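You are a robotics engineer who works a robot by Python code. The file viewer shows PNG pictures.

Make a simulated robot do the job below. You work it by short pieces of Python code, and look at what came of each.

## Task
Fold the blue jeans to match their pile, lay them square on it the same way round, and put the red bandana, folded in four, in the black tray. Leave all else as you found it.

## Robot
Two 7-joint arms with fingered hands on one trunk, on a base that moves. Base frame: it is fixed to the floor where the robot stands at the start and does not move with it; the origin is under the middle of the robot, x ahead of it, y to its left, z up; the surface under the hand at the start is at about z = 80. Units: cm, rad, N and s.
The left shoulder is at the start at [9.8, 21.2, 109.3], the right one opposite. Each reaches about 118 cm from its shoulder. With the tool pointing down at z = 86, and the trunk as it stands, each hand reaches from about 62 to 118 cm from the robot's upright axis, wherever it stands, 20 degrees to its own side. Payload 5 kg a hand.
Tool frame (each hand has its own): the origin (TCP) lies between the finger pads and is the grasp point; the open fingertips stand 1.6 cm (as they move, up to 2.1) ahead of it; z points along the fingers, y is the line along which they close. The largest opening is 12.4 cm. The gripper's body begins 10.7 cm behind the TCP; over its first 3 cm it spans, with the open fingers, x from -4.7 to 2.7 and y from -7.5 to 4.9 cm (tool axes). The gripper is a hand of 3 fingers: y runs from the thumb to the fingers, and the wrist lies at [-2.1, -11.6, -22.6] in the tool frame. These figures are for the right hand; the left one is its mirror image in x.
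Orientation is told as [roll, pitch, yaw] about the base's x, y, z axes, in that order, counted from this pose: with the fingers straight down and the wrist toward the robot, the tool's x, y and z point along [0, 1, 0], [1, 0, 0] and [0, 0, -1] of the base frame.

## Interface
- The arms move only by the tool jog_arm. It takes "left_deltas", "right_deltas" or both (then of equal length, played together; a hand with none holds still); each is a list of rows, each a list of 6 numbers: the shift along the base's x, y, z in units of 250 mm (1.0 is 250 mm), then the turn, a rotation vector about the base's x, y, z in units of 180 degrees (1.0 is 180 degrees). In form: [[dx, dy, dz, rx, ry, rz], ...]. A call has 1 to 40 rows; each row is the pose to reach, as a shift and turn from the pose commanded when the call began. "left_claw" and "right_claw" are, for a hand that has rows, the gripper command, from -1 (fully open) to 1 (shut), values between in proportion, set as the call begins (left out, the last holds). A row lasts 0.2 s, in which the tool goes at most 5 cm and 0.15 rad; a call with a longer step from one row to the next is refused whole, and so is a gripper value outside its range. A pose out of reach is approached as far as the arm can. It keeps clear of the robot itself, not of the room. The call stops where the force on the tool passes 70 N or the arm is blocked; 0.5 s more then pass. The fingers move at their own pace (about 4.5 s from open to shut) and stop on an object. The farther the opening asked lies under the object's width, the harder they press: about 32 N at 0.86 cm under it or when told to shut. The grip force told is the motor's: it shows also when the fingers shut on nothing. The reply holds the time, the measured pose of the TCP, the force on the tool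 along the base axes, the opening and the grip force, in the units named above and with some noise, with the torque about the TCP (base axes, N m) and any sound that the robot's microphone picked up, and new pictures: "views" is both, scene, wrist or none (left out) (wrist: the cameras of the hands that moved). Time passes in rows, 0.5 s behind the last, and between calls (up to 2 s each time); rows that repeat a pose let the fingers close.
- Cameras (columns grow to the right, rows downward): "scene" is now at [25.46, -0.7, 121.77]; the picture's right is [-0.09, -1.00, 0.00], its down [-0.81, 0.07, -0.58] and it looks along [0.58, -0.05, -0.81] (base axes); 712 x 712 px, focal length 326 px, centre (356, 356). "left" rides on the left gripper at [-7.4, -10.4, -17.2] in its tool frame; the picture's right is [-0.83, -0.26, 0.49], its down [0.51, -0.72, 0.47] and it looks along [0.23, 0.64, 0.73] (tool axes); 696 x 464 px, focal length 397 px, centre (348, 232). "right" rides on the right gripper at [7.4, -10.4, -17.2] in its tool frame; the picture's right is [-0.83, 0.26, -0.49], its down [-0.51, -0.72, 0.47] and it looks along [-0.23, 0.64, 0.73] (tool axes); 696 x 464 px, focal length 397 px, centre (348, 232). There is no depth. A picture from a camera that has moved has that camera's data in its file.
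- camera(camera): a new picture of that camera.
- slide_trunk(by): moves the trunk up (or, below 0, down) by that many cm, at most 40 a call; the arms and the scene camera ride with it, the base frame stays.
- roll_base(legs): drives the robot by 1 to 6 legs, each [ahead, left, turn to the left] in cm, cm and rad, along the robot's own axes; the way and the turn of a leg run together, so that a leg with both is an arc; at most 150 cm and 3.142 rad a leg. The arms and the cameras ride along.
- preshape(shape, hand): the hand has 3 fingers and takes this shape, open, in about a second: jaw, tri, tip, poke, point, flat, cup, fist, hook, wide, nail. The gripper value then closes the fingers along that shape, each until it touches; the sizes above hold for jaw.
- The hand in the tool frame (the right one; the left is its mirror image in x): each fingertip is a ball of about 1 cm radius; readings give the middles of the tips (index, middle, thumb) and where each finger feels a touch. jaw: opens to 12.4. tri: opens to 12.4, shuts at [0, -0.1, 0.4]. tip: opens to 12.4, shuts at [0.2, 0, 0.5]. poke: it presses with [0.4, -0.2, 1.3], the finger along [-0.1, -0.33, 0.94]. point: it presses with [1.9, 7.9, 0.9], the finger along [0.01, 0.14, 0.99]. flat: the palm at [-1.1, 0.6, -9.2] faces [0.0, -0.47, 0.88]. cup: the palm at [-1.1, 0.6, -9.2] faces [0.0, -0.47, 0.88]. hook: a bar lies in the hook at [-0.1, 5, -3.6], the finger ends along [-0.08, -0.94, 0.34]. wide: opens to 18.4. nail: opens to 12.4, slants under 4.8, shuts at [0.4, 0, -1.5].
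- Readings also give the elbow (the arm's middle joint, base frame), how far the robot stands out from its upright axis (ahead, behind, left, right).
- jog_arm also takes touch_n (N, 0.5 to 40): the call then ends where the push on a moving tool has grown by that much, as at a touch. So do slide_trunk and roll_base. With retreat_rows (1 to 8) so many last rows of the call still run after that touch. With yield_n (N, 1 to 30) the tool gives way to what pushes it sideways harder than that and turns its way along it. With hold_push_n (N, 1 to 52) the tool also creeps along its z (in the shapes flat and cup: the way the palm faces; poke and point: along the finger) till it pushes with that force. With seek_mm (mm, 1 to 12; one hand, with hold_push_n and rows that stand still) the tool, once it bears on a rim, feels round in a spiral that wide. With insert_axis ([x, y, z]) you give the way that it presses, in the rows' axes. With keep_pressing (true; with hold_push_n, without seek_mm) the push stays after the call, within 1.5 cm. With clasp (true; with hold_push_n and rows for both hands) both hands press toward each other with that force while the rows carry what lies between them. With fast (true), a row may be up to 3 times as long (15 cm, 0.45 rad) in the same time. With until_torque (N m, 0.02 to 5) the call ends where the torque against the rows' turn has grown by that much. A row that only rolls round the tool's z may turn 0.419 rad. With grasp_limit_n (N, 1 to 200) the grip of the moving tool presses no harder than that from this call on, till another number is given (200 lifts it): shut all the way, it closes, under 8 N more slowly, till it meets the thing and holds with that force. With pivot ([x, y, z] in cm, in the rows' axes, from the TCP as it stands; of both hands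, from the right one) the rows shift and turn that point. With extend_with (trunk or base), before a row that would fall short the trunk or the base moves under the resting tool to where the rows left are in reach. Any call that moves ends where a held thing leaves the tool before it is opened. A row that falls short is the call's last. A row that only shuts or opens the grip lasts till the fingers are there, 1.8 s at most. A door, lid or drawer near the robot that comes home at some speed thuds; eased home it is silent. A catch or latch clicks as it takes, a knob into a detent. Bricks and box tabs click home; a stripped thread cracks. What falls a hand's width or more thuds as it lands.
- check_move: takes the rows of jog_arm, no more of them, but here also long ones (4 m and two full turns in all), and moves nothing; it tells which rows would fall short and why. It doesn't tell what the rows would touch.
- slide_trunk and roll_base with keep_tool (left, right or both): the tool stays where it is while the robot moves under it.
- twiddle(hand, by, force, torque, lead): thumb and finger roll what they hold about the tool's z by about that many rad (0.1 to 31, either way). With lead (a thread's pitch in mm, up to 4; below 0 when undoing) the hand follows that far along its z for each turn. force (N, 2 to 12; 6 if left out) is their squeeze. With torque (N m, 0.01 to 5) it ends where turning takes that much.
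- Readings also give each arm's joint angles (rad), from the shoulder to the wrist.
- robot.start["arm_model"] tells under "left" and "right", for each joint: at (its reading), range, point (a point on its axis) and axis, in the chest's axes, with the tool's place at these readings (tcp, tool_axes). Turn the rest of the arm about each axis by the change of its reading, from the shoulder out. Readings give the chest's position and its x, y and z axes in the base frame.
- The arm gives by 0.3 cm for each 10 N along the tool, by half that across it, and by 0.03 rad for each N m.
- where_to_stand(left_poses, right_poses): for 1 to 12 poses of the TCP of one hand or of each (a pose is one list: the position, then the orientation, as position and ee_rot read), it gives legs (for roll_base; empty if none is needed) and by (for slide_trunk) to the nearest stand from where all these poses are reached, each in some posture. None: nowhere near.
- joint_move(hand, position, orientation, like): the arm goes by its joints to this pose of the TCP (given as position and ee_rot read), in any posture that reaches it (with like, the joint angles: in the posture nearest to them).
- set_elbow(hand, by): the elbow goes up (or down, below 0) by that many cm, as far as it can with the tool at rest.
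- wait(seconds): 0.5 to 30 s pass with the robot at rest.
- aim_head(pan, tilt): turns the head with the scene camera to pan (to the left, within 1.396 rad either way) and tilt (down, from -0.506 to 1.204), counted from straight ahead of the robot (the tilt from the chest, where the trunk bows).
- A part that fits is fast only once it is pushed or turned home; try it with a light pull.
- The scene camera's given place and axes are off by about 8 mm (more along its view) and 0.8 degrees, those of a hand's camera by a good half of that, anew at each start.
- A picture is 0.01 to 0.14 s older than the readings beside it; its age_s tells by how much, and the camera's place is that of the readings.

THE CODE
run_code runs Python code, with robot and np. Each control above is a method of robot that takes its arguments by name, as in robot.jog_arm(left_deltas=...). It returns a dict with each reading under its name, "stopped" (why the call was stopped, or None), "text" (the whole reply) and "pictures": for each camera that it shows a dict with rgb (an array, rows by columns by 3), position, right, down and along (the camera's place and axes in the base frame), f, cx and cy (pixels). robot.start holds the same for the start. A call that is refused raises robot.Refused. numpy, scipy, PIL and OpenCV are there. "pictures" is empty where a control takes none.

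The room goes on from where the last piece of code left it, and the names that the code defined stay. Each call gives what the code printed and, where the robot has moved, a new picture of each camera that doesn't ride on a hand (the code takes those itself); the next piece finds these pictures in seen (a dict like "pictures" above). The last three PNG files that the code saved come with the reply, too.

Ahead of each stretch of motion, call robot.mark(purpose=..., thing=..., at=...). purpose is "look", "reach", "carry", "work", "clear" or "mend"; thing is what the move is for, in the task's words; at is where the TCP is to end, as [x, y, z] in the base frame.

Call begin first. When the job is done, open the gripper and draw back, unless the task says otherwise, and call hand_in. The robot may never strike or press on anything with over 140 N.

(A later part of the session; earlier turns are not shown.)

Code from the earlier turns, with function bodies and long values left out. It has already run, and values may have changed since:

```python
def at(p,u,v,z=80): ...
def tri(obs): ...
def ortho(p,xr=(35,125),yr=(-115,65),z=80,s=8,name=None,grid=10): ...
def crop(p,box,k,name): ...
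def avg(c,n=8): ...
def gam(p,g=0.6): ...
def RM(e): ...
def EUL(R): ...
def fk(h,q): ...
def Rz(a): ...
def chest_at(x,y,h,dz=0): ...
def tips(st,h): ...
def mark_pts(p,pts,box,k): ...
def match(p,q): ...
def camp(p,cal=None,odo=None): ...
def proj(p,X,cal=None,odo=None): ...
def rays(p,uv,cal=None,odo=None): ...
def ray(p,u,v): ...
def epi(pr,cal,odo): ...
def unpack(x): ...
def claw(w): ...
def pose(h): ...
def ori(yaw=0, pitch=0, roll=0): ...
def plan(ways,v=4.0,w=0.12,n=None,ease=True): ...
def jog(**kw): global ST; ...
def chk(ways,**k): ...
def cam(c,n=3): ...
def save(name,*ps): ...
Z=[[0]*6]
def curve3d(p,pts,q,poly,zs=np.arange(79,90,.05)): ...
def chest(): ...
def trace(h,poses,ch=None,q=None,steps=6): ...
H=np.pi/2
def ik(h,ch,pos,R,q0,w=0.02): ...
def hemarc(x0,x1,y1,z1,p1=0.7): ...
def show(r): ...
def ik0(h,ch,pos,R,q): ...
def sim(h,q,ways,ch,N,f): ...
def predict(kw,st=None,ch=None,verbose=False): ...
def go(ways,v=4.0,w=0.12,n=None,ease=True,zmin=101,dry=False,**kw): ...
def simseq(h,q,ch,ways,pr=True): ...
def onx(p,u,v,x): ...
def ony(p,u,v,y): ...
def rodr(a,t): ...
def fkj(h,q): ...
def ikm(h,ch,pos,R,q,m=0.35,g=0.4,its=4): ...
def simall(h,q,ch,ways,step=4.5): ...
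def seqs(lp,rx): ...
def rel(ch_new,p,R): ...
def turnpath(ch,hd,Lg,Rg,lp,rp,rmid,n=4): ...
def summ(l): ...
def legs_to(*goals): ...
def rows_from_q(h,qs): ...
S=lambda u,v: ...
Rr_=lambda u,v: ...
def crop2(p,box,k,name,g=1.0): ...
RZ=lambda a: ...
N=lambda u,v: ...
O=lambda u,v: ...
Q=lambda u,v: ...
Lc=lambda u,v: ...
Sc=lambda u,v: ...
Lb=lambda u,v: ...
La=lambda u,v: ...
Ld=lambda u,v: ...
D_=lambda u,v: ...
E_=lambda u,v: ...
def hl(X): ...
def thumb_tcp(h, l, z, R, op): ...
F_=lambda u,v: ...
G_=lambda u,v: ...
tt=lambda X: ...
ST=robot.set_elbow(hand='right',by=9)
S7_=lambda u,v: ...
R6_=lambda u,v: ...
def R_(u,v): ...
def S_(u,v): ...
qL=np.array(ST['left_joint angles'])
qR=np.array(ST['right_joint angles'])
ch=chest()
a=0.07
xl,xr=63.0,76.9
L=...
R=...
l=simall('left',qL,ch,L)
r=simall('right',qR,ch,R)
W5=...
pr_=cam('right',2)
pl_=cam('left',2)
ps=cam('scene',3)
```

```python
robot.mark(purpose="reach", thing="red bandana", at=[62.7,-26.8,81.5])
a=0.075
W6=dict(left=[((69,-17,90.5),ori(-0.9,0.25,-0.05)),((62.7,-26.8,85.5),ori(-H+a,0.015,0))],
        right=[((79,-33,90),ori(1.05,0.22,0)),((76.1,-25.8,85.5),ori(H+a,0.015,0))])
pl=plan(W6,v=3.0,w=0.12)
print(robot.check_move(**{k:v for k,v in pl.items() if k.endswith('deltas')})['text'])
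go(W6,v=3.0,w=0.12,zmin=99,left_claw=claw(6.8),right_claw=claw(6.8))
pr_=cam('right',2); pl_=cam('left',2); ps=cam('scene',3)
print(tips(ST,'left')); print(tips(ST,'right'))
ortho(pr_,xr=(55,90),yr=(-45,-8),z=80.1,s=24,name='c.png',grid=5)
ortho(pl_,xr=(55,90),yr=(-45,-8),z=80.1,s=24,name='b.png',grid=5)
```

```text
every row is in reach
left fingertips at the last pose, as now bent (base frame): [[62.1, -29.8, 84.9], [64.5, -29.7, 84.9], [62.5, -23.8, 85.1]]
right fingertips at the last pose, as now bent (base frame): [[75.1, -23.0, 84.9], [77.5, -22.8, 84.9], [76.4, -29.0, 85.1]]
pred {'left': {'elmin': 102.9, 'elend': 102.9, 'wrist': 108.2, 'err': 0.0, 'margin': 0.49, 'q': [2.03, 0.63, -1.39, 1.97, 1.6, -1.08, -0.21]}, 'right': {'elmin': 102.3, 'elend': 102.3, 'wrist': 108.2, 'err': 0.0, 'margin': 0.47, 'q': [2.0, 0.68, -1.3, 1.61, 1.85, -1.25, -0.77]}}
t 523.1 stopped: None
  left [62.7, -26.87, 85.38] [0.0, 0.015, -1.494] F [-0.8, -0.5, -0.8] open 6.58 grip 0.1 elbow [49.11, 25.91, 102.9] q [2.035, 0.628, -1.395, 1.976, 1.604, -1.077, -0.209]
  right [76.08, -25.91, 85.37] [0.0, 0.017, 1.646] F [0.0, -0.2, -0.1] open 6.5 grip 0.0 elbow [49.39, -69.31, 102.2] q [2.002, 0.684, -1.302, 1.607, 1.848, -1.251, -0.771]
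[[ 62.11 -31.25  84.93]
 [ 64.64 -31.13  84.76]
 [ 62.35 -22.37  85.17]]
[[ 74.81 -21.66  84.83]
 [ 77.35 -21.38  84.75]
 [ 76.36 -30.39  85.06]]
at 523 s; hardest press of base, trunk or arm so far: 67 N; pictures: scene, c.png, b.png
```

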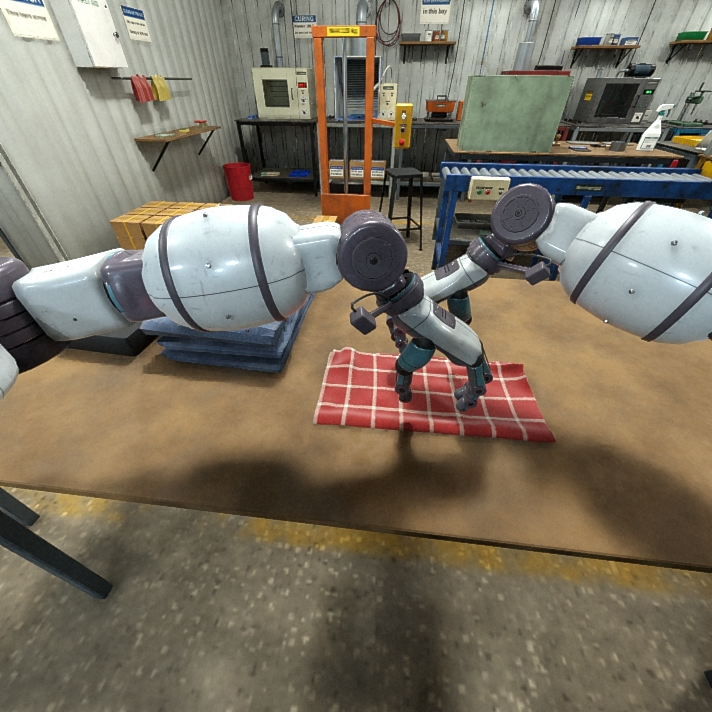

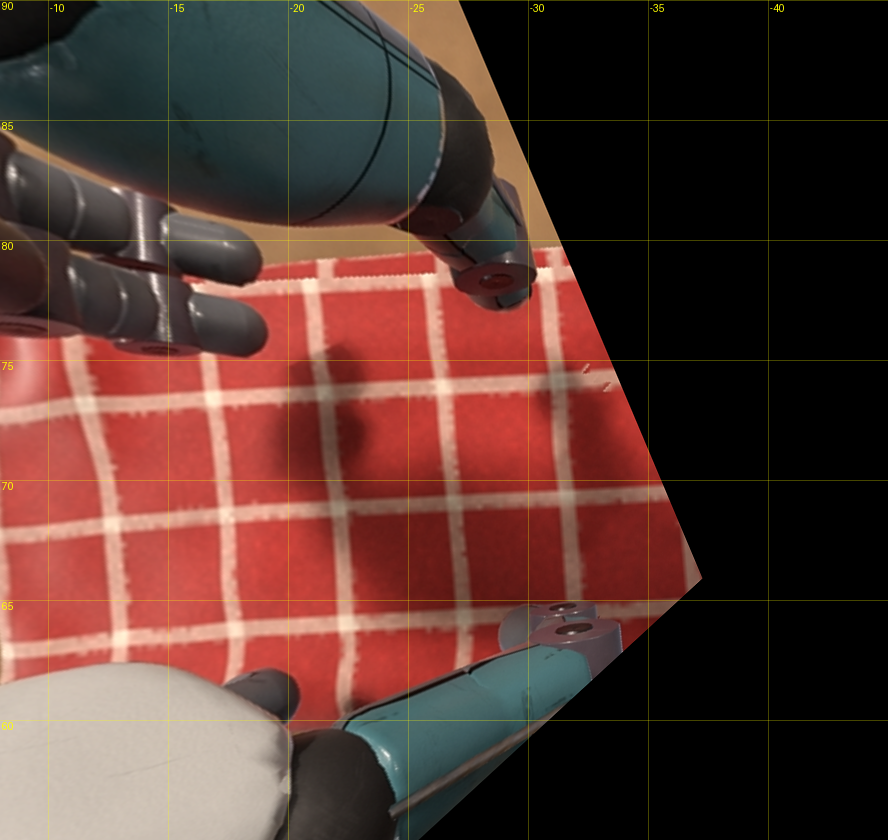

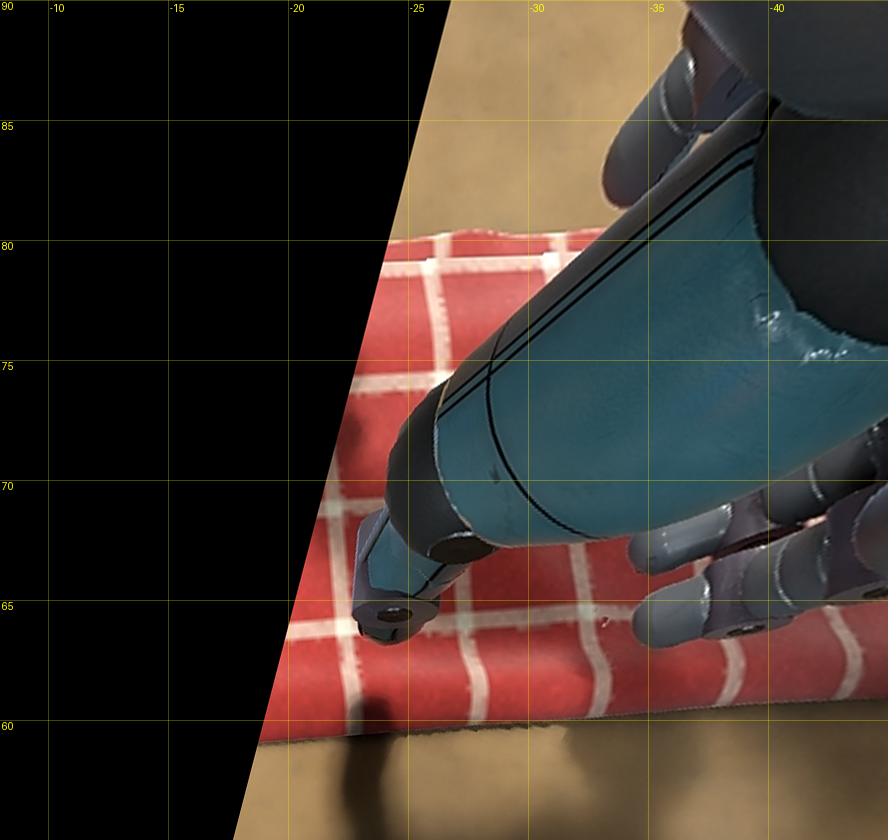

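```python
zs=[1.2,2.3,3.0,3.4,3.75,4.1,4.45]
rows=[[0,0,-z/25,0,0,0] for z in zs]
jog(left_deltas=rows,right_deltas=rows,touch_n=3)
jog(left_deltas=Z*5,right_deltas=Z*5,hold_push_n=8)
jog(left_deltas=Z*14,right_deltas=Z*14,left_claw=1,right_claw=1,hold_push_n=8,grasp_limit_n=18)
pr_=cam('right',2); pl_=cam('left',2); ps=cam('scene',3)
save('b.png',pl_); save('c.png',pr_); crop2(ps,(280,280,580,480),3.5,'a.png')
```

```text
t 525.7 stopped: stopped in row 7 (left hand): the force on the tool changed by as much as was asked; the commanded pose now lies on the row's line, as far along as the tool got
  left [62.67, -26.9, 81.5] [0.0, 0.014, -1.494] F [-1.2, -0.3, -0.2] open 6.58 grip 0.0 elbow [48.68, 25.89, 100.71] q [1.981, 0.63, -1.414, 1.97, 1.552, -1.045, -0.225]
  right [76.14, -25.88, 81.45] [0.0, 0.017, 1.644] F [0.1, -0.1, -0.3] open 6.5 grip 0.1 elbow [49.1, -69.29, 100.51] q [1.96, 0.684, -1.323, 1.6, 1.826, -1.211, -0.799]
  > stopped in row 7 (left hand): the force on the tool changed by as much as was asked; the commanded pose now lies on the row's line, as far along as the tool got
t 526.9 stopped: None
  left [62.69, -26.92, 81.39] [0.007, 0.003, -1.492] F [0.5, -0.3, 8.2] open 6.73 grip 0.2 elbow [48.5, 26.1, 100.4] q [1.974, 0.634, -1.412, 1.974, 1.543, -1.033, -0.227]
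  right [76.14, -25.84, 81.22] [-0.005, 0.009, 1.642] F [1.9, 0.4, 8.1] open 6.76 grip 0.1 elbow [48.99, -69.4, 100.1] q [1.95, 0.686, -1.318, 1.602, 1.824, -1.201, -0.806]
  > left_touch: [[-1.38, 4.6, 1.64], -, -]
t 533.7 stopped: None
  left [62.71, -26.79, 81.44] [0.005, 0.016, -1.492] F [0.1, 0.7, 7.9] open 0.0 grip 18.3 elbow [48.71, 25.9, 100.6] q [1.977, 0.63, -1.412, 1.969, 1.546, -1.047, -0.227]
  right [76.04, -25.86, 81.3] [-0.004, 0.019, 1.644] F [-1.9, 0.0, 8.0] open 0.0 grip 18.0 elbow [49.09, -69.29, 100.27] q [1.955, 0.684, -1.319, 1.6, 1.819, -1.21, -0.799]
at 534 s; hardest press of base, trunk or arm so far: 67 N; pictures: scene, b.png, c.png, a.png
```

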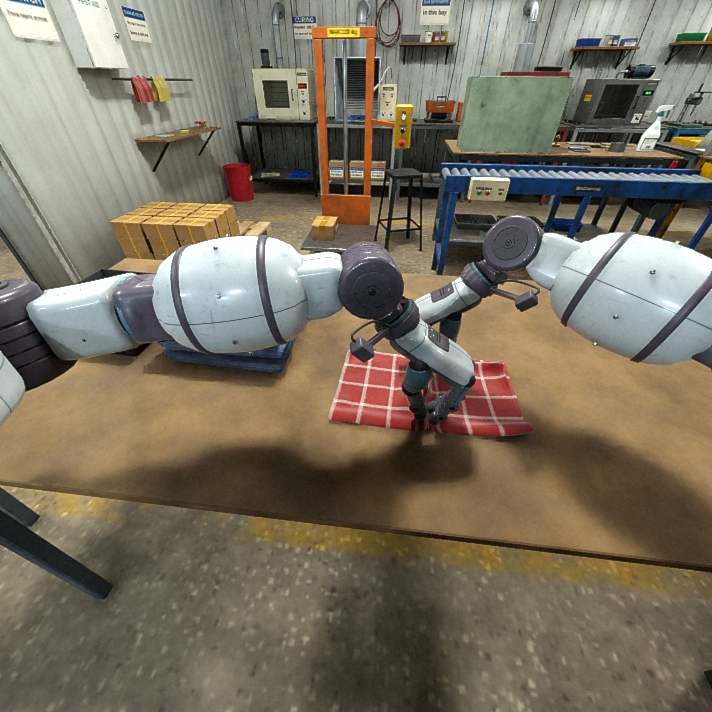

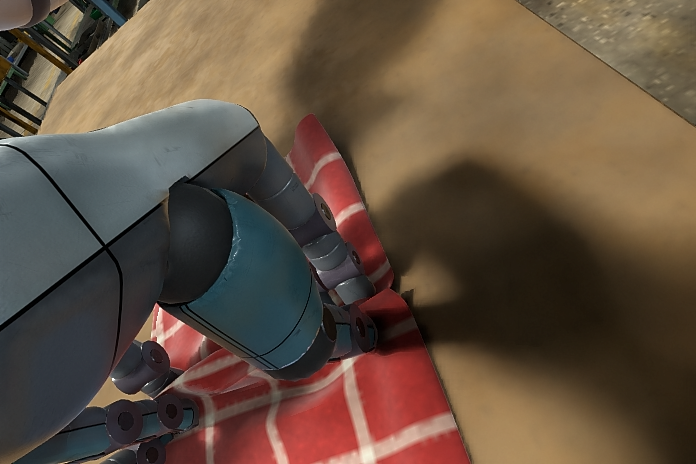

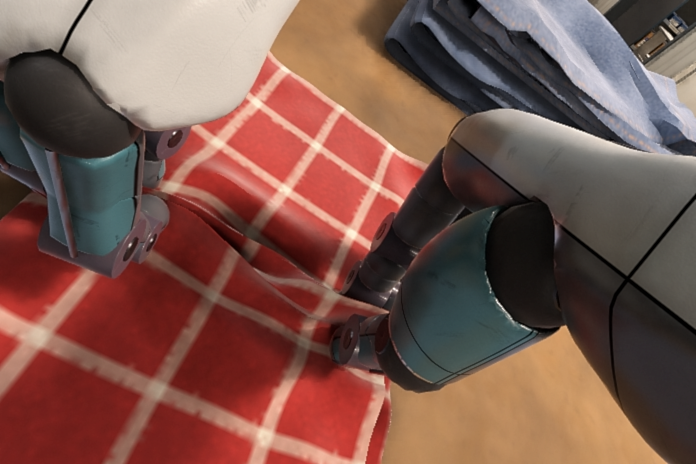

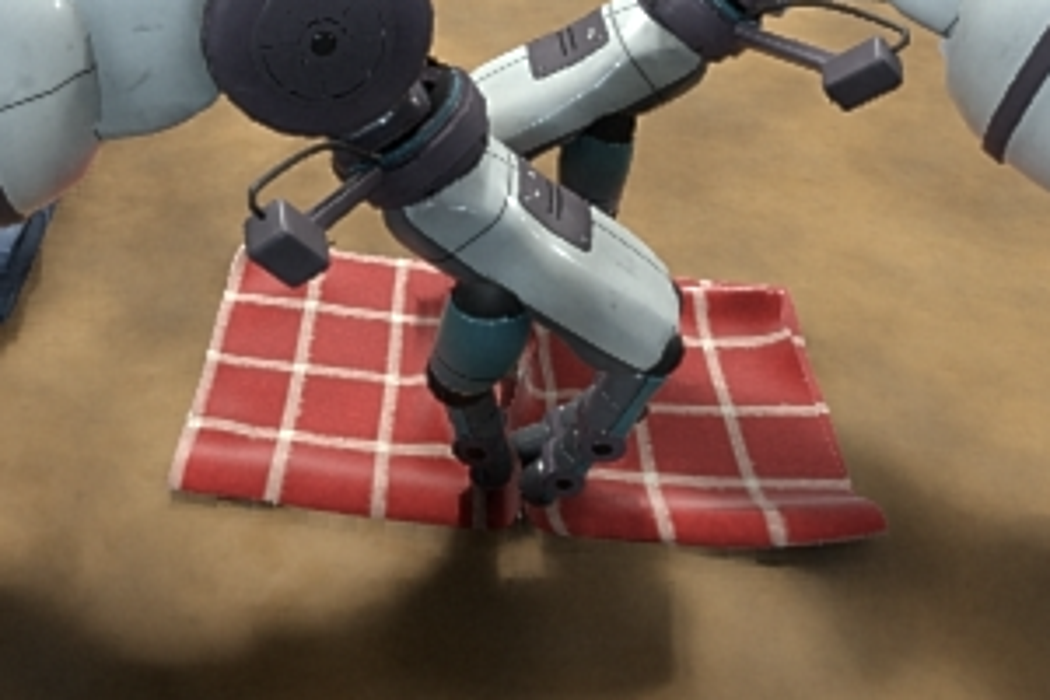

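```python
robot.mark(purpose="work", thing="red bandana", at=[62.7,-26.8,108])
W7=dict(left=[((62.7,-26.8,93),ori(-H+a,0,0))],right=[((76.1,-25.85,92.9),ori(H+a,0,0))])
go(W7,v=1.8,zmin=99)
pr_=cam('right',2); pl_=cam('left',2); ps=cam('scene',3)
save('b.png',pl_); save('c.png',pr_); crop2(ps,(300,250,560,470),4,'a.png')
```

```text
pred {'left': {'elmin': 100.9, 'elend': 106.1, 'wrist': 104.7, 'err': 0.0, 'margin': 0.54, 'q': [2.11, 0.62, -1.32, 1.96, 1.7, -1.15, -0.2]}, 'right': {'elmin': 100.6, 'elend': 105.3, 'wrist': 104.6, 'err': 0.0, 'margin': 0.68, 'q': [2.08, 0.68, -1.26, 1.59, 1.91, -1.32, -0.74]}}
t 535.9 stopped: None
  left [62.71, -26.84, 92.55] [-0.003, -0.003, -1.494] F [1.4, -0.4, -0.7] open 0.0 grip 18.4 elbow [49.5, 25.7, 105.71] q [2.094, 0.623, -1.314, 1.967, 1.693, -1.147, -0.195]
  right [76.16, -25.93, 92.4] [0.003, 0.0, 1.644] F [-2.0, 0.3, 0.1] open 0.0 grip 18.3 elbow [50.0, -68.98, 104.8] q [2.065, 0.677, -1.248, 1.595, 1.899, -1.325, -0.735]
at 536 s; hardest press of base, trunk or arm so far: 67 N; pictures: scene, b.png, c.png, a.png
```

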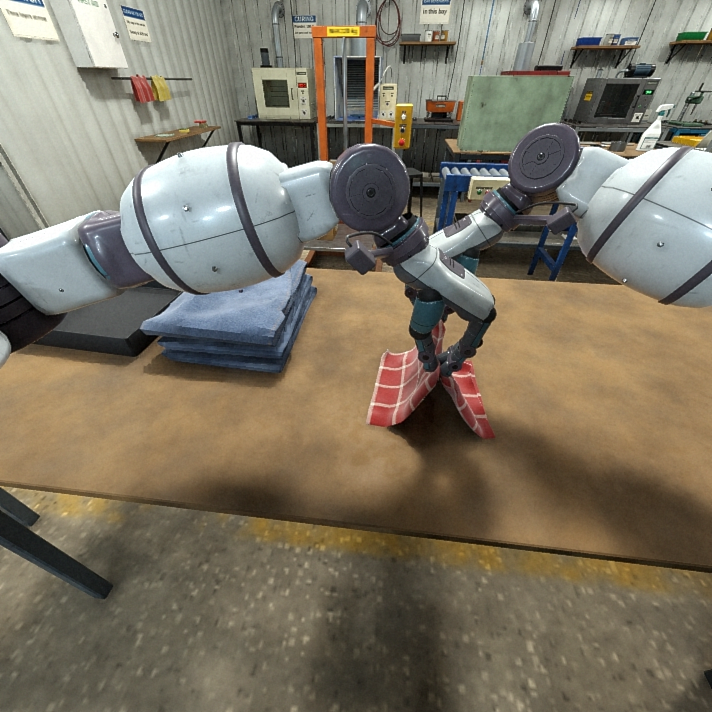

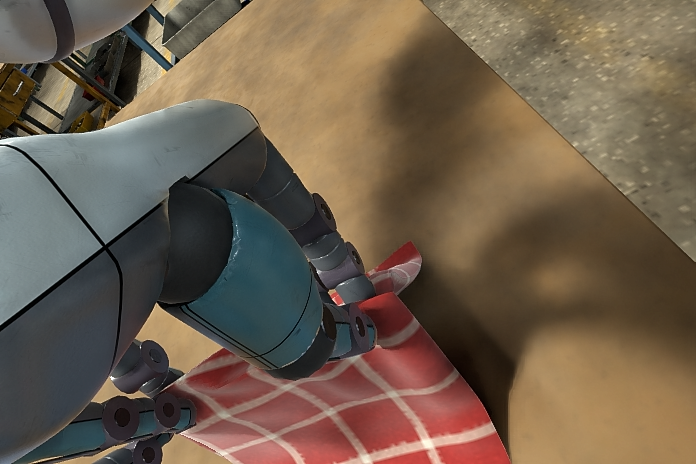

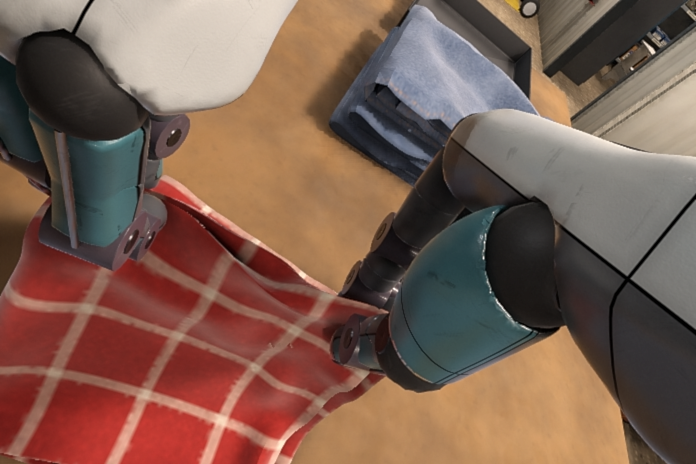

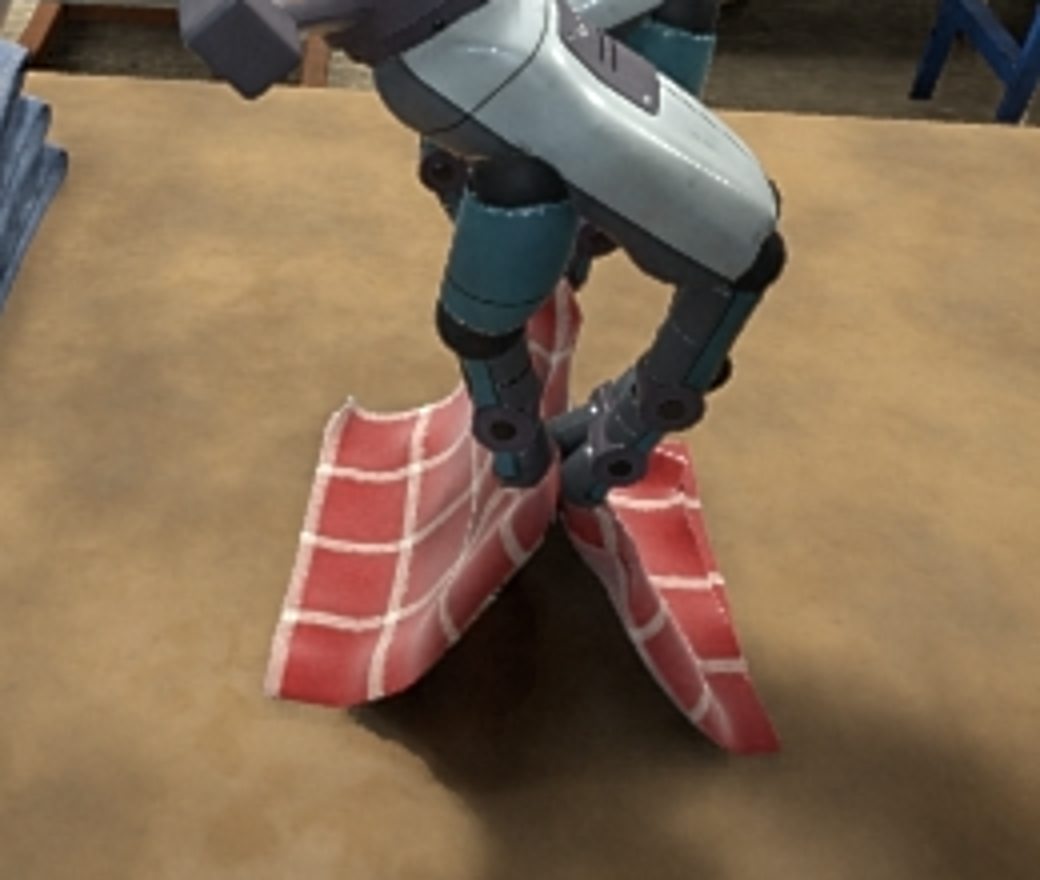

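```python
W8=dict(left=[((63.0,-26.8,112),ori(-H+a,0,0))],right=[((76.0,-25.85,111.9),ori(H+a,0,0))])
go(W8,v=2.4,zmin=99)
pr_=cam('right',1); pl_=cam('left',1); ps=cam('scene',2)
save('b.png',pl_); save('c.png',pr_); crop2(ps,(340,170,560,400),4,'a.png',0.8)
```

```text
pred {'left': {'elmin': 106.1, 'elend': 115.9, 'wrist': 115.8, 'err': 0.0, 'margin': 0.55, 'q': [2.33, 0.55, -1.18, 1.81, 1.92, -1.35, -0.17]}, 'right': {'elmin': 105.2, 'elend': 114.6, 'wrist': 115.7, 'err': 0.0, 'margin': 0.47, 'q': [2.3, 0.6, -1.17, 1.45, 2.03, -1.53, -0.65]}}
t 538.6 stopped: None
  left [62.91, -26.79, 111.95] [-0.005, -0.001, -1.494] F [-1.1, -0.4, -0.5] open 0.0 grip 18.1 elbow [50.91, 22.78, 115.7] q [2.321, 0.55, -1.171, 1.817, 1.916, -1.351, -0.162]
  right [75.99, -25.81, 111.91] [0.002, -0.002, 1.644] F [-0.1, 0.0, -0.4] open 0.0 grip 17.9 elbow [51.7, -65.91, 114.5] q [2.295, 0.599, -1.168, 1.454, 2.026, -1.531, -0.649]
at 539 s; hardest press of base, trunk or arm so far: 67 N; pictures: scene, b.png, c.png, a.png
```

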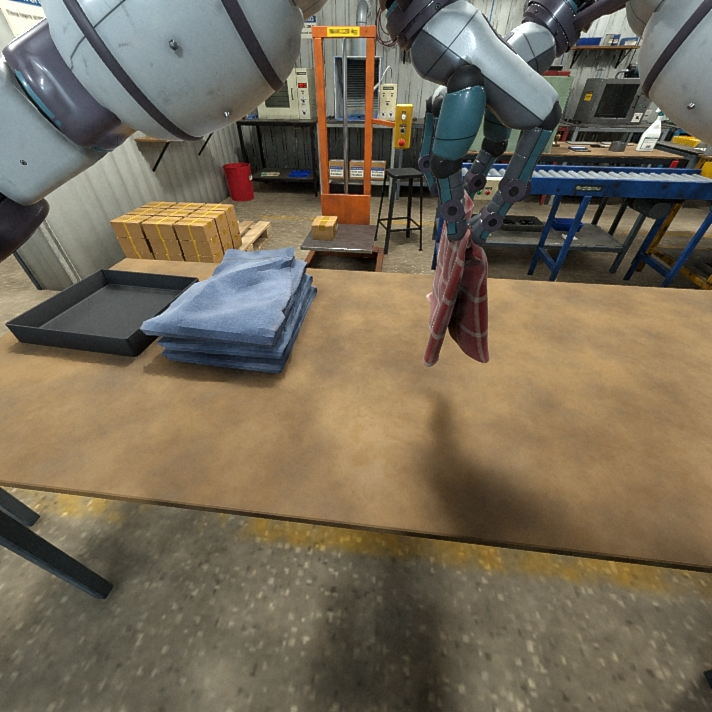

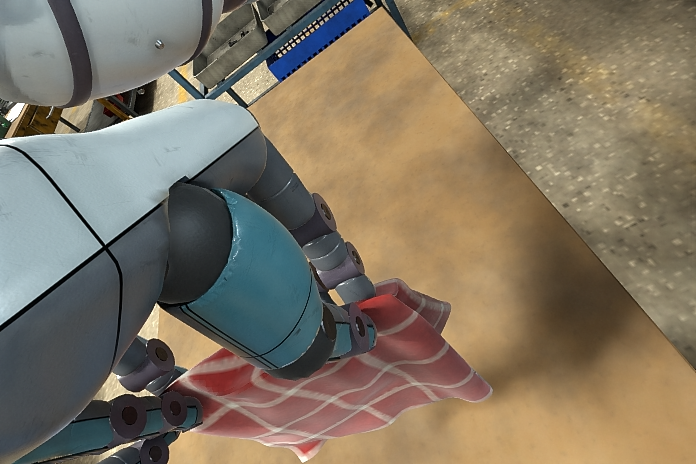

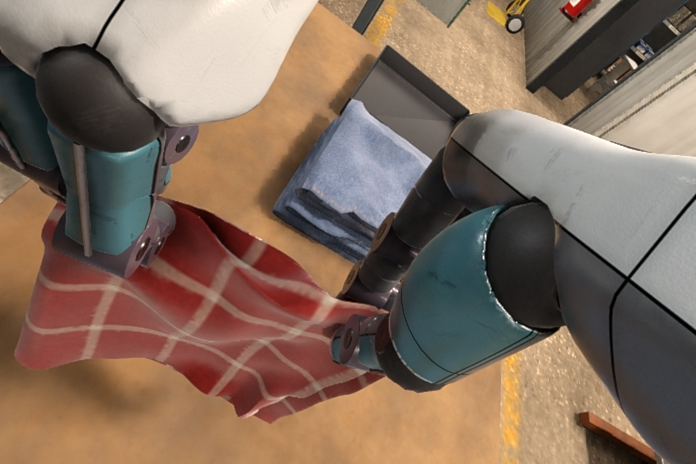

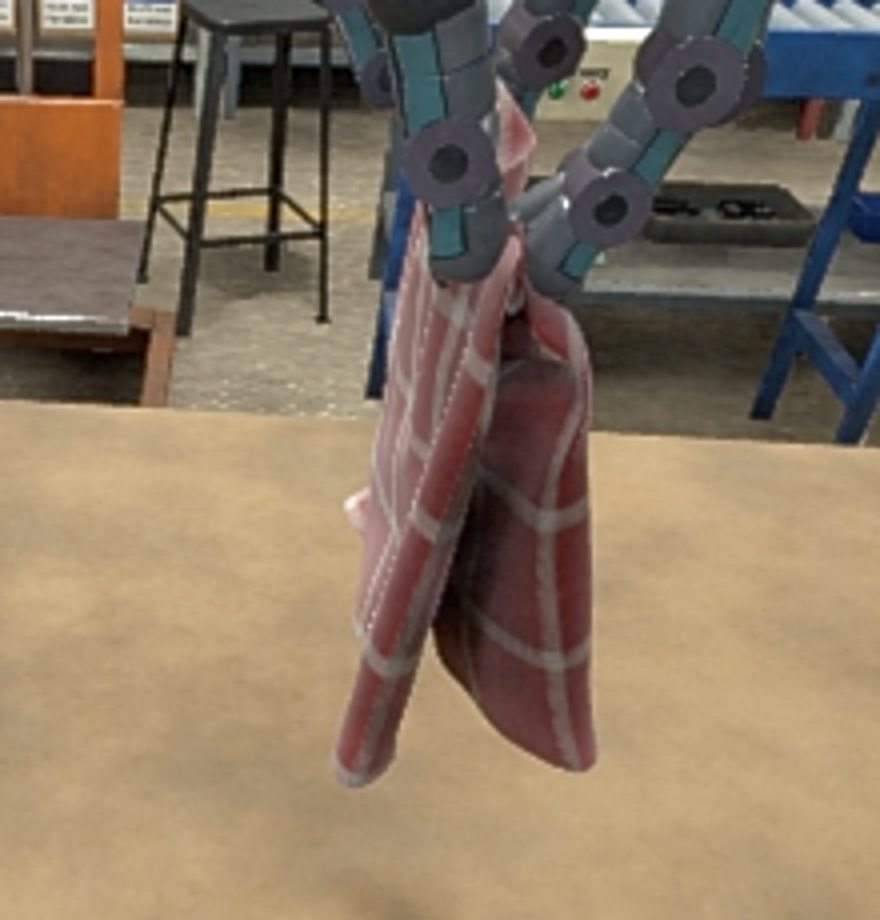

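```python
qL=np.array(ST['left_joint angles']); qR=np.array(ST['right_joint angles'])
for bx,by in [(9,24),(10,30),(11,36)]:
    ch2=chest_at(bx,by,0.025)
    ys=[(by-5.3,112,0),(30,103,0),(40,96,0.05),(48,86,0.2),(54,83.5,0.28)]
    L2=[((75,y,z),ori(-H+a,-p,0)) for y,z,p in ys]; R2=[((88,y+0.8,z),ori(H+a,p,0)) for y,z,p in ys]
    l2=simall('left',qL,ch2,L2); r2=simall('right',qR,ch2,R2)
    print(bx,by); print(summ(l2)); print(summ(r2)); print(np.round(l2[-1][4][3:],0).tolist()); print(np.round(r2[-1][4][3:],0).tolist())
ortho(ps,xr=(55,115),yr=(-5,75),z=85,s=12,name='a.png',grid=5)
```

```text
9 24
err 0.0 el 101 m 0.60 q [ 1.7  1.2 -1.1  1.8  2.2 -1.1 -1.2]
err 0.0 el 107 m 0.29 q [ 2.1 -0.1 -1.5  0.9  1.7 -1.3 -0.6]
[[35.0, 89.0, 101.0], [49.0, 86.0, 101.0], [76.0, 71.0, 102.0], [76.0, 67.0, 99.0]]
[[66.0, 13.0, 107.0], [76.0, 24.0, 107.0], [90.0, 50.0, 108.0], [90.0, 52.0, 103.0]]
10 30
err 0.0 el 100 m 0.55 q [ 1.7  1.2 -1.1  1.9  2.2 -1.1 -1.1]
err 0.0 el 107 m 0.44 q [ 2.1  0.  -1.5  1.1  1.7 -1.3 -0.5]
[[38.0, 95.0, 100.0], [52.0, 89.0, 100.0], [76.0, 71.0, 102.0], [76.0, 67.0, 99.0]]
[[68.0, 12.0, 107.0], [77.0, 23.0, 107.0], [90.0, 50.0, 108.0], [90.0, 52.0, 103.0]]
11 36
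err 0.0 el 99 m 0.51 q [ 1.7  1.1 -1.1  1.9  2.1 -1.  -0.9]
err 0.0 el 106 m 0.47 q [ 2.1  0.2 -1.5  1.3  1.7 -1.3 -0.5]
[[41.0, 99.0, 99.0], [54.0, 92.0, 100.0], [76.0, 71.0, 102.0], [76.0, 67.0, 99.0]]
[[69.0, 11.0, 106.0], [78.0, 23.0, 107.0], [90.0, 50.0, 108.0], [90.0, 52.0, 103.0]]
at 539 s; hardest press of base, trunk or arm so far: 67 N; pictures: a.png
```

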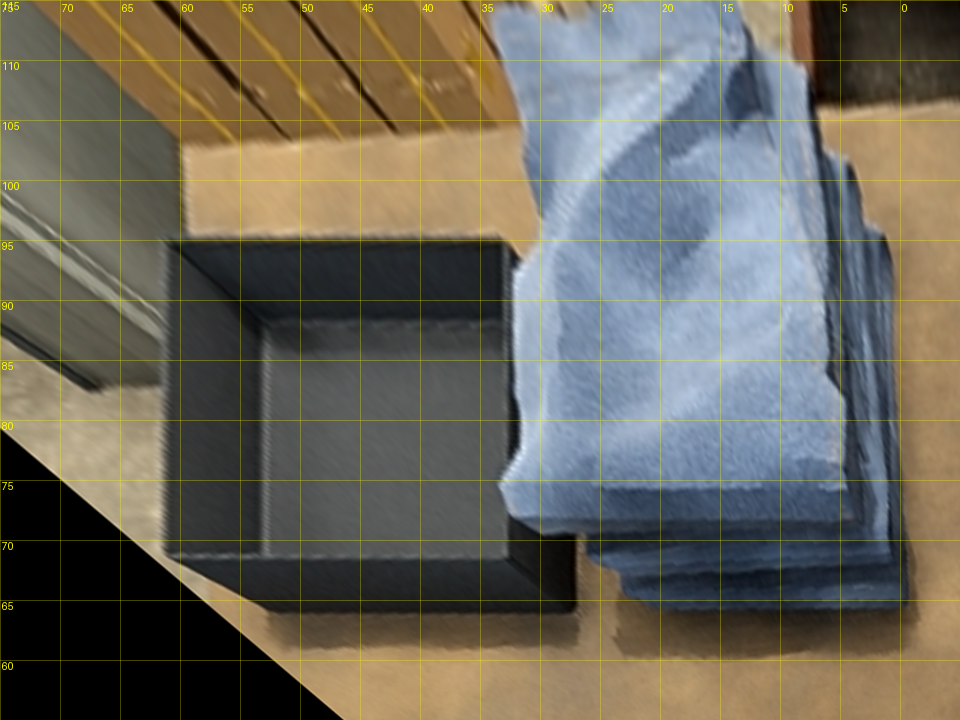

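```python
robot.mark(purpose="carry", thing="red bandana", at=[75,54,83.5])
ST=robot.roll_base(legs=legs_to((9.5,28,-0.04)))
show(ST) if 'show' in globals() else None
print(ST['robot x, y, heading'], ST['stopped'])
pr_=cam('right',1); pl_=cam('left',1); ps=cam('scene',2)
save('b.png',pl_); save('c.png',pr_)
ortho(ps,xr=(55,115),yr=(-5,75),z=85,s=12,name='a.png',grid=5)
```

```text
t 544.2 stopped: None
  left [72.06, 17.73, 111.96] [0.0, -0.002, -1.564] F [-0.7, -0.1, -0.7] open 0.0 grip 18.3 elbow [63.29, 68.11, 115.69] q [2.321, 0.55, -1.169, 1.815, 1.915, -1.353, -0.168]
  right [85.12, 17.86, 111.9] [0.002, -0.002, 1.576] F [0.5, -0.3, -0.3] open 0.0 grip 17.7 elbow [58.29, -20.48, 114.5] q [2.295, 0.599, -1.168, 1.454, 2.025, -1.531, -0.649]
[9.55, 27.28, -0.043] None
at 545 s; hardest press of base, trunk or arm so far: 67 N; pictures: scene, b.png, c.png, a.png
```

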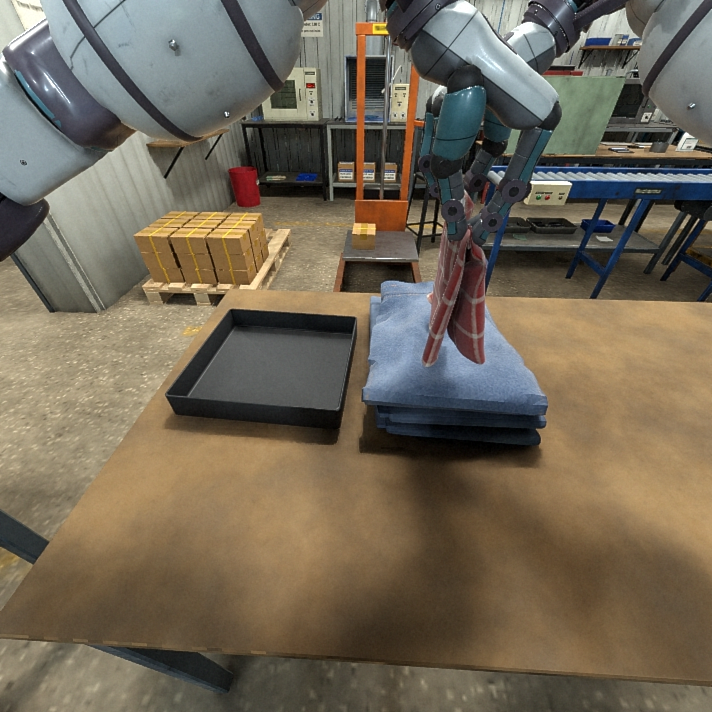

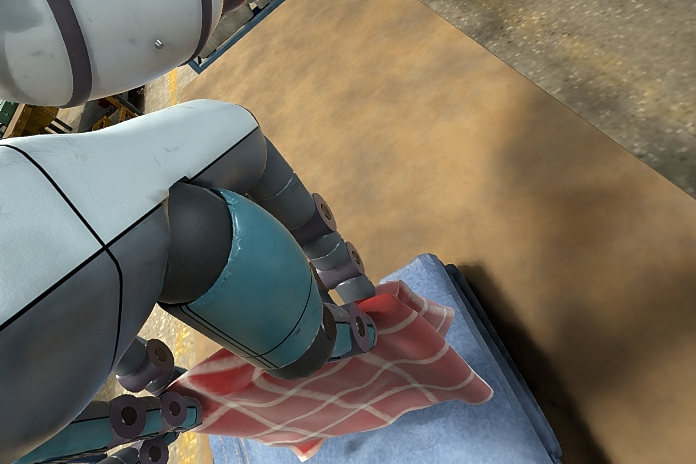

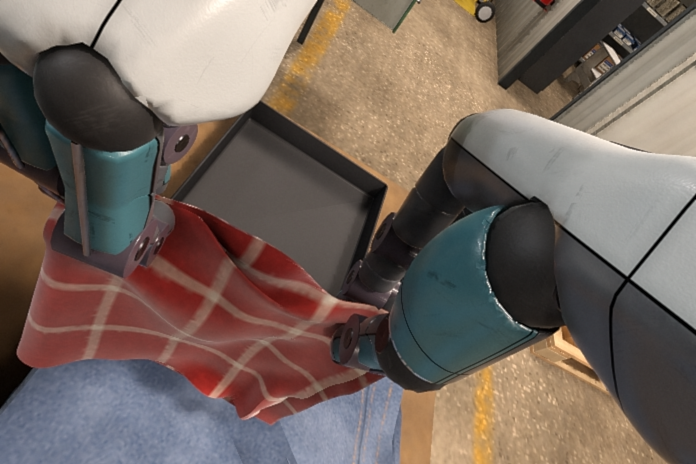

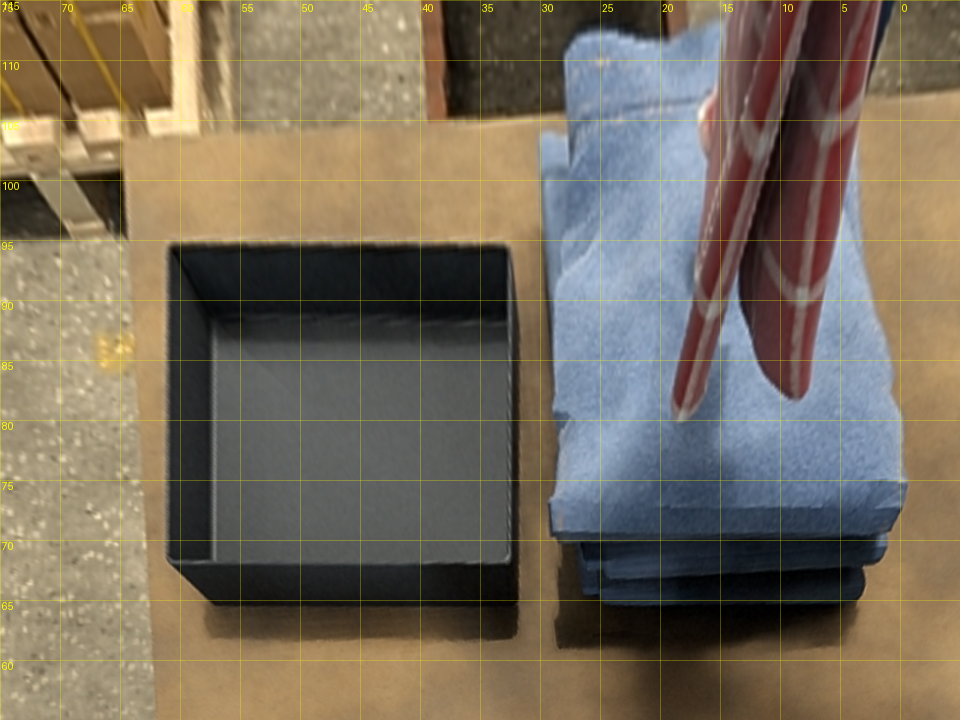

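```python
print('lead near',tri([(ps,428,365),(pl_,492,397)]))
print('trail near',tri([(ps,483,363),(pr_,20,363)]),tri([(ps,483,363),(pl_,452,312)]))
print('W tip',tri([(ps,428,297),(pl_,303,461)]))
print('tray far-left rim',tri([(ps,231,308),(pr_,387,183)]))
print('tray near-left rim',tri([(ps,166,393),(pr_,259,101)]))
print('tray far-left floor',tri([(ps,236,327),(pr_,368,193)]))
crop2(ps,(150,280,400,450),4,'a.png',0.6); crop2(pr_,(160,80,420,320),4,'c.png',0.6)
```

```text
lead near (array([69.63, 20.24, 94.2 ]), [array([-1.8,  0.2]), array([-1.6, -2.9])])
trail near (array([69.77, 12.63, 95.12]), [array([1.5, 0.5]), array([ 3.3, -2. ])]) (array([69.23, 13.09, 95.63]), [array([-0.3,  0.1]), array([-0.2, -0.4])])
W tip (array([88.54, 18.83, 94.16]), [array([ 0.1, -0. ]), array([0. , 0.1])])
tray far-left rim (array([94.52, 60.58, 85.14]), [array([0.2, 0.3]), array([ 0.3, -0.3])])
tray near-left rim (array([69.03, 61.39, 84.32]), [array([0.7, 0.7]), array([ 0.6, -0.7])])
tray far-left floor (array([93.04, 59.87, 81.2 ]), [array([-0.2, -0.2]), array([-0.2,  0.2])])
at 545 s; hardest press of base, trunk or arm so far: 67 N; pictures: a.png, c.png
```

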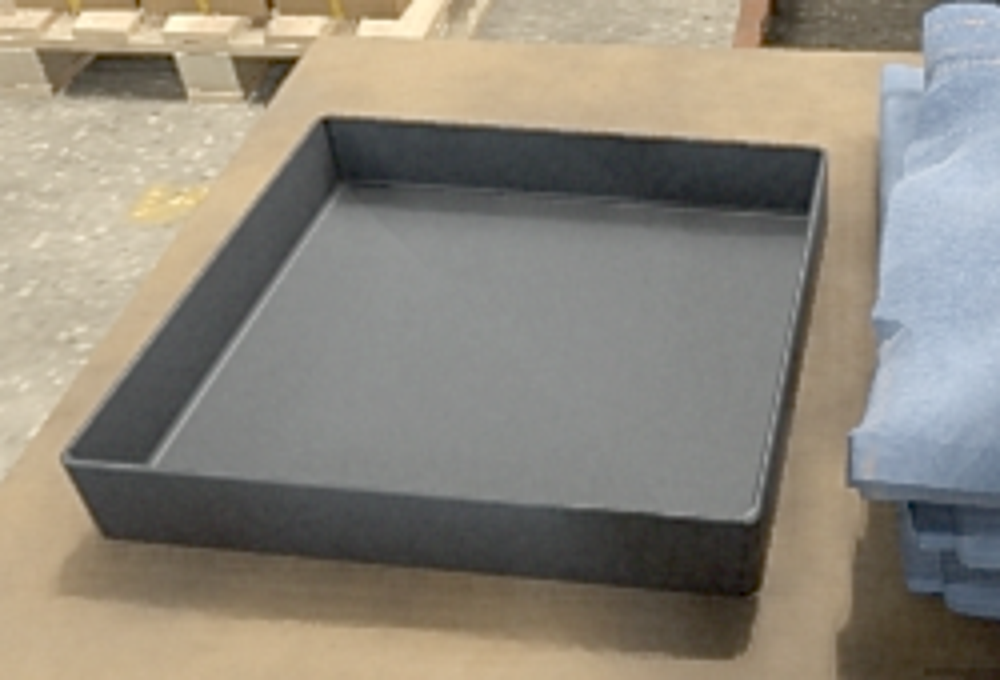

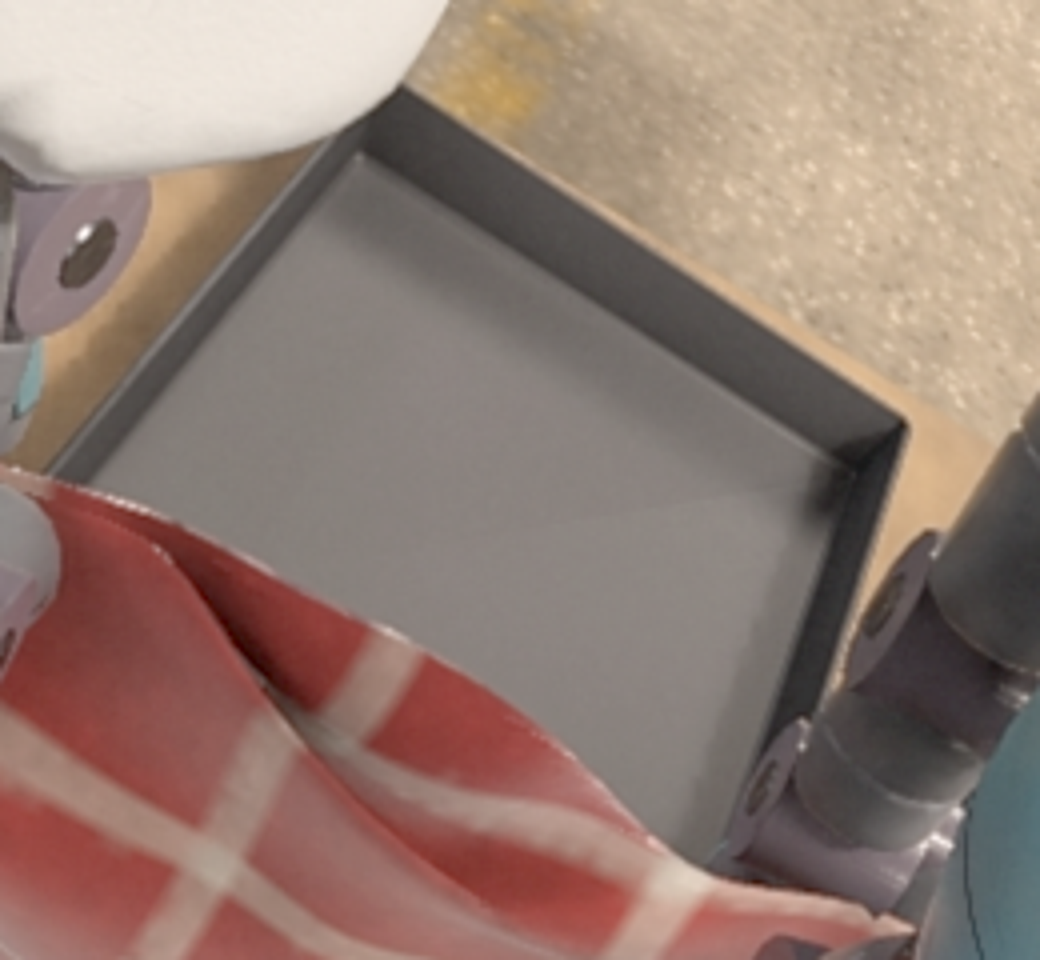

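```python
def pair(y,z,p): return ((74.5,y,z),ori(-H,-p,0)),((87.55,y,z-0.05),ori(H,p,0))
P=[(18.8,108.6,0),(24,106.5,0),(30,103,0.03),(36,98,0.08),(41,93,0.14),(44,89.3,0.2)]
W9=dict(left=[pair(*p)[0] for p in P],right=[pair(*p)[1] for p in P])
go(W9,v=1.7,zmin=98)
pr_=cam('right',1); pl_=cam('left',1); ps=cam('scene',2)
save('b.png',pl_); save('c.png',pr_); crop2(ps,(180,260,460,460),4,'a.png',0.8)
```

```text
pred {'left': {'elmin': 102.2, 'elend': 102.2, 'wrist': 109.1, 'err': 0.0, 'margin': 0.55, 'q': [1.82, 1.14, -1.1, 1.95, 2.08, -1.13, -0.85]}, 'right': {'elmin': 108.5, 'elend': 108.5, 'wrist': 113.6, 'err': 0.0, 'margin': 0.48, 'q': [2.18, 0.14, -1.44, 1.28, 1.72, -1.3, -0.5]}}
t 551.2 stopped: None
  left [74.52, 44.06, 89.32] [0.002, -0.194, -1.573] F [-0.7, -0.4, -0.4] open 0.0 grip 17.8 elbow [44.09, 88.91, 102.01] q [1.813, 1.14, -1.096, 1.951, 2.068, -1.14, -0.845]
  right [87.52, 44.11, 89.24] [0.002, 0.197, 1.571] F [0.3, -0.2, -0.2] open 0.0 grip 17.7 elbow [65.99, 0.11, 108.2] q [2.168, 0.143, -1.424, 1.279, 1.714, -1.304, -0.501]
at 552 s; hardest press of base, trunk or arm so far: 67 N; pictures: scene, b.png, c.png, a.png
```

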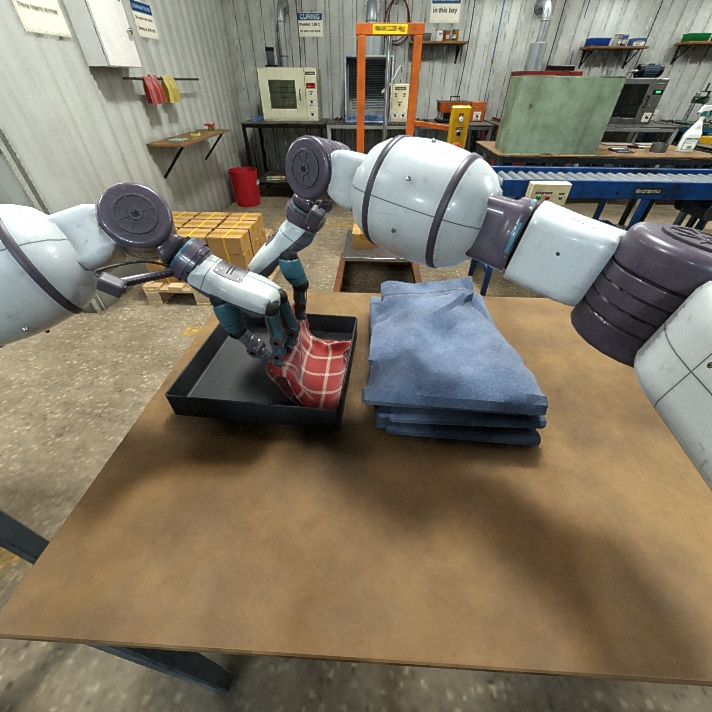

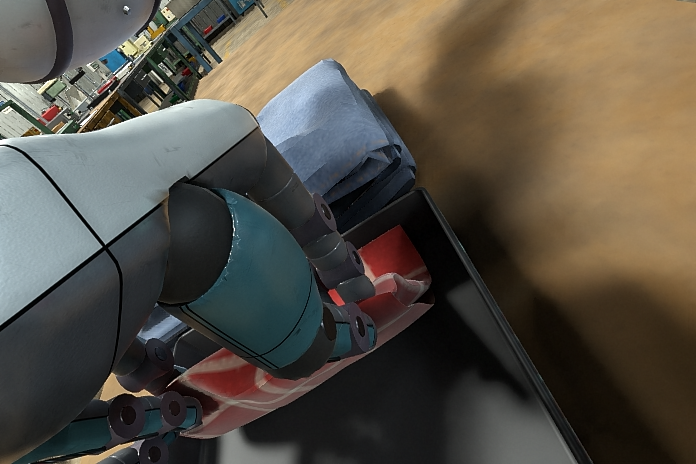

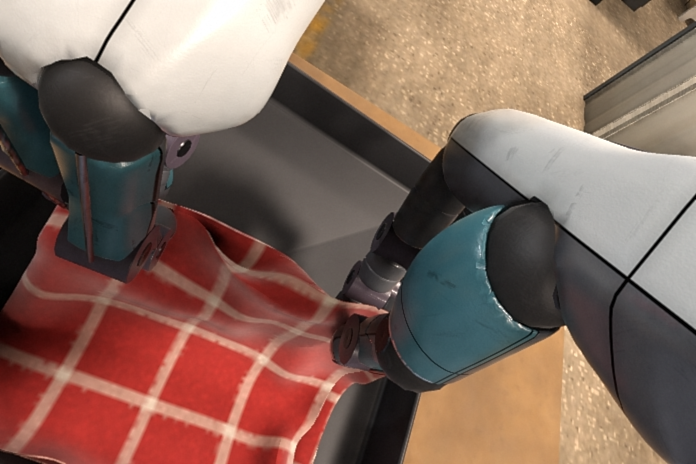

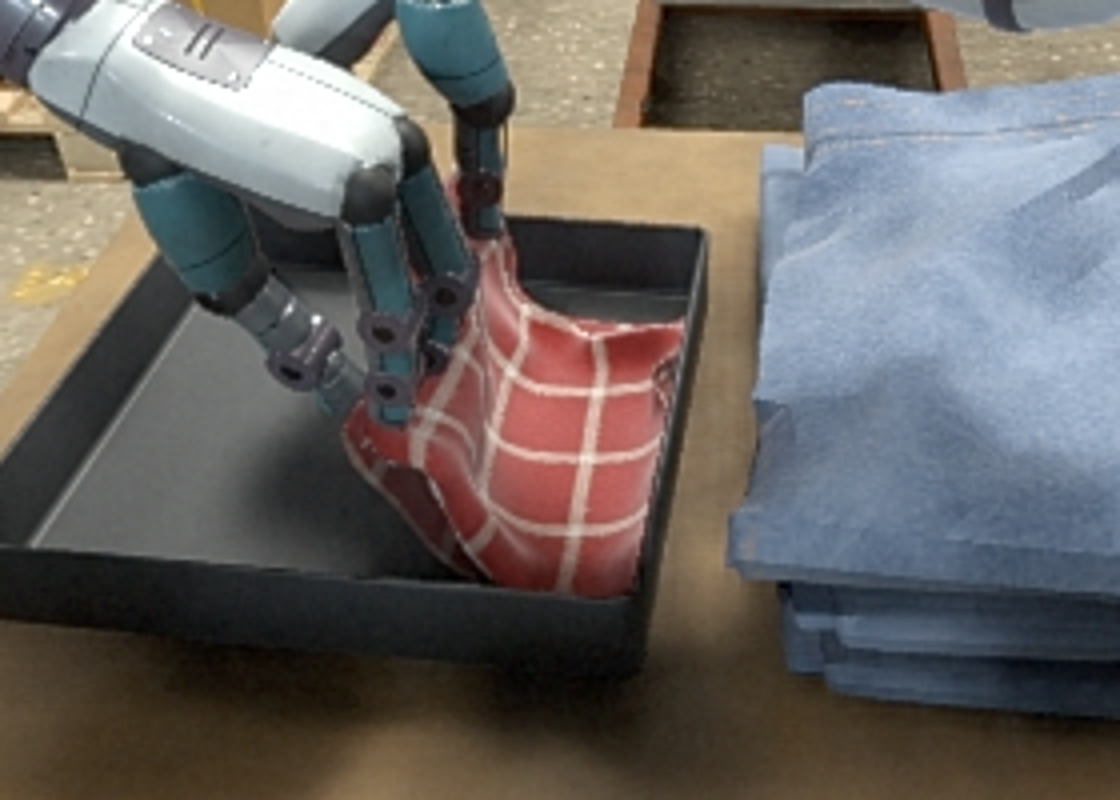

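```python
P=[(49.5,86,0.26),(54.3,83.6,0.32)]
W10=dict(left=[pair(*p)[0] for p in P],right=[pair(*p)[1] for p in P])
go(W10,v=1.5,zmin=97)
pr_=cam('right',2); pl_=cam('left',2); ps=cam('scene',4)
save('b.png',pl_); save('c.png',pr_); crop2(ps,(160,280,380,440),5,'a.png',0.8)
```

```text
pred {'left': {'elmin': 101.7, 'elend': 101.8, 'wrist': 101.4, 'err': 0.0, 'margin': 0.56, 'q': [1.63, 1.29, -1.06, 1.83, 2.31, -1.13, -1.24]}, 'right': {'elmin': 107.5, 'elend': 107.5, 'wrist': 108.6, 'err': 0.0, 'margin': 0.27, 'q': [2.16, -0.13, -1.51, 1.0, 1.66, -1.32, -0.51]}}
t 554.4 stopped: None
  left [74.47, 54.31, 83.57] [-0.004, -0.328, -1.571] F [-0.9, -0.8, -0.7] open 0.0 grip 18.0 elbow [37.0, 92.21, 101.78] q [1.621, 1.288, -1.054, 1.824, 2.314, -1.133, -1.244]
  right [87.61, 54.25, 83.56] [0.0, 0.319, 1.569] F [0.2, -0.4, 0.4] open 0.0 grip 18.1 elbow [65.7, 13.22, 107.51] q [2.159, -0.129, -1.515, 0.995, 1.662, -1.314, -0.51]
at 554 s; hardest press of base, trunk or arm so far: 67 N; pictures: scene, b.png, c.png, a.png
```

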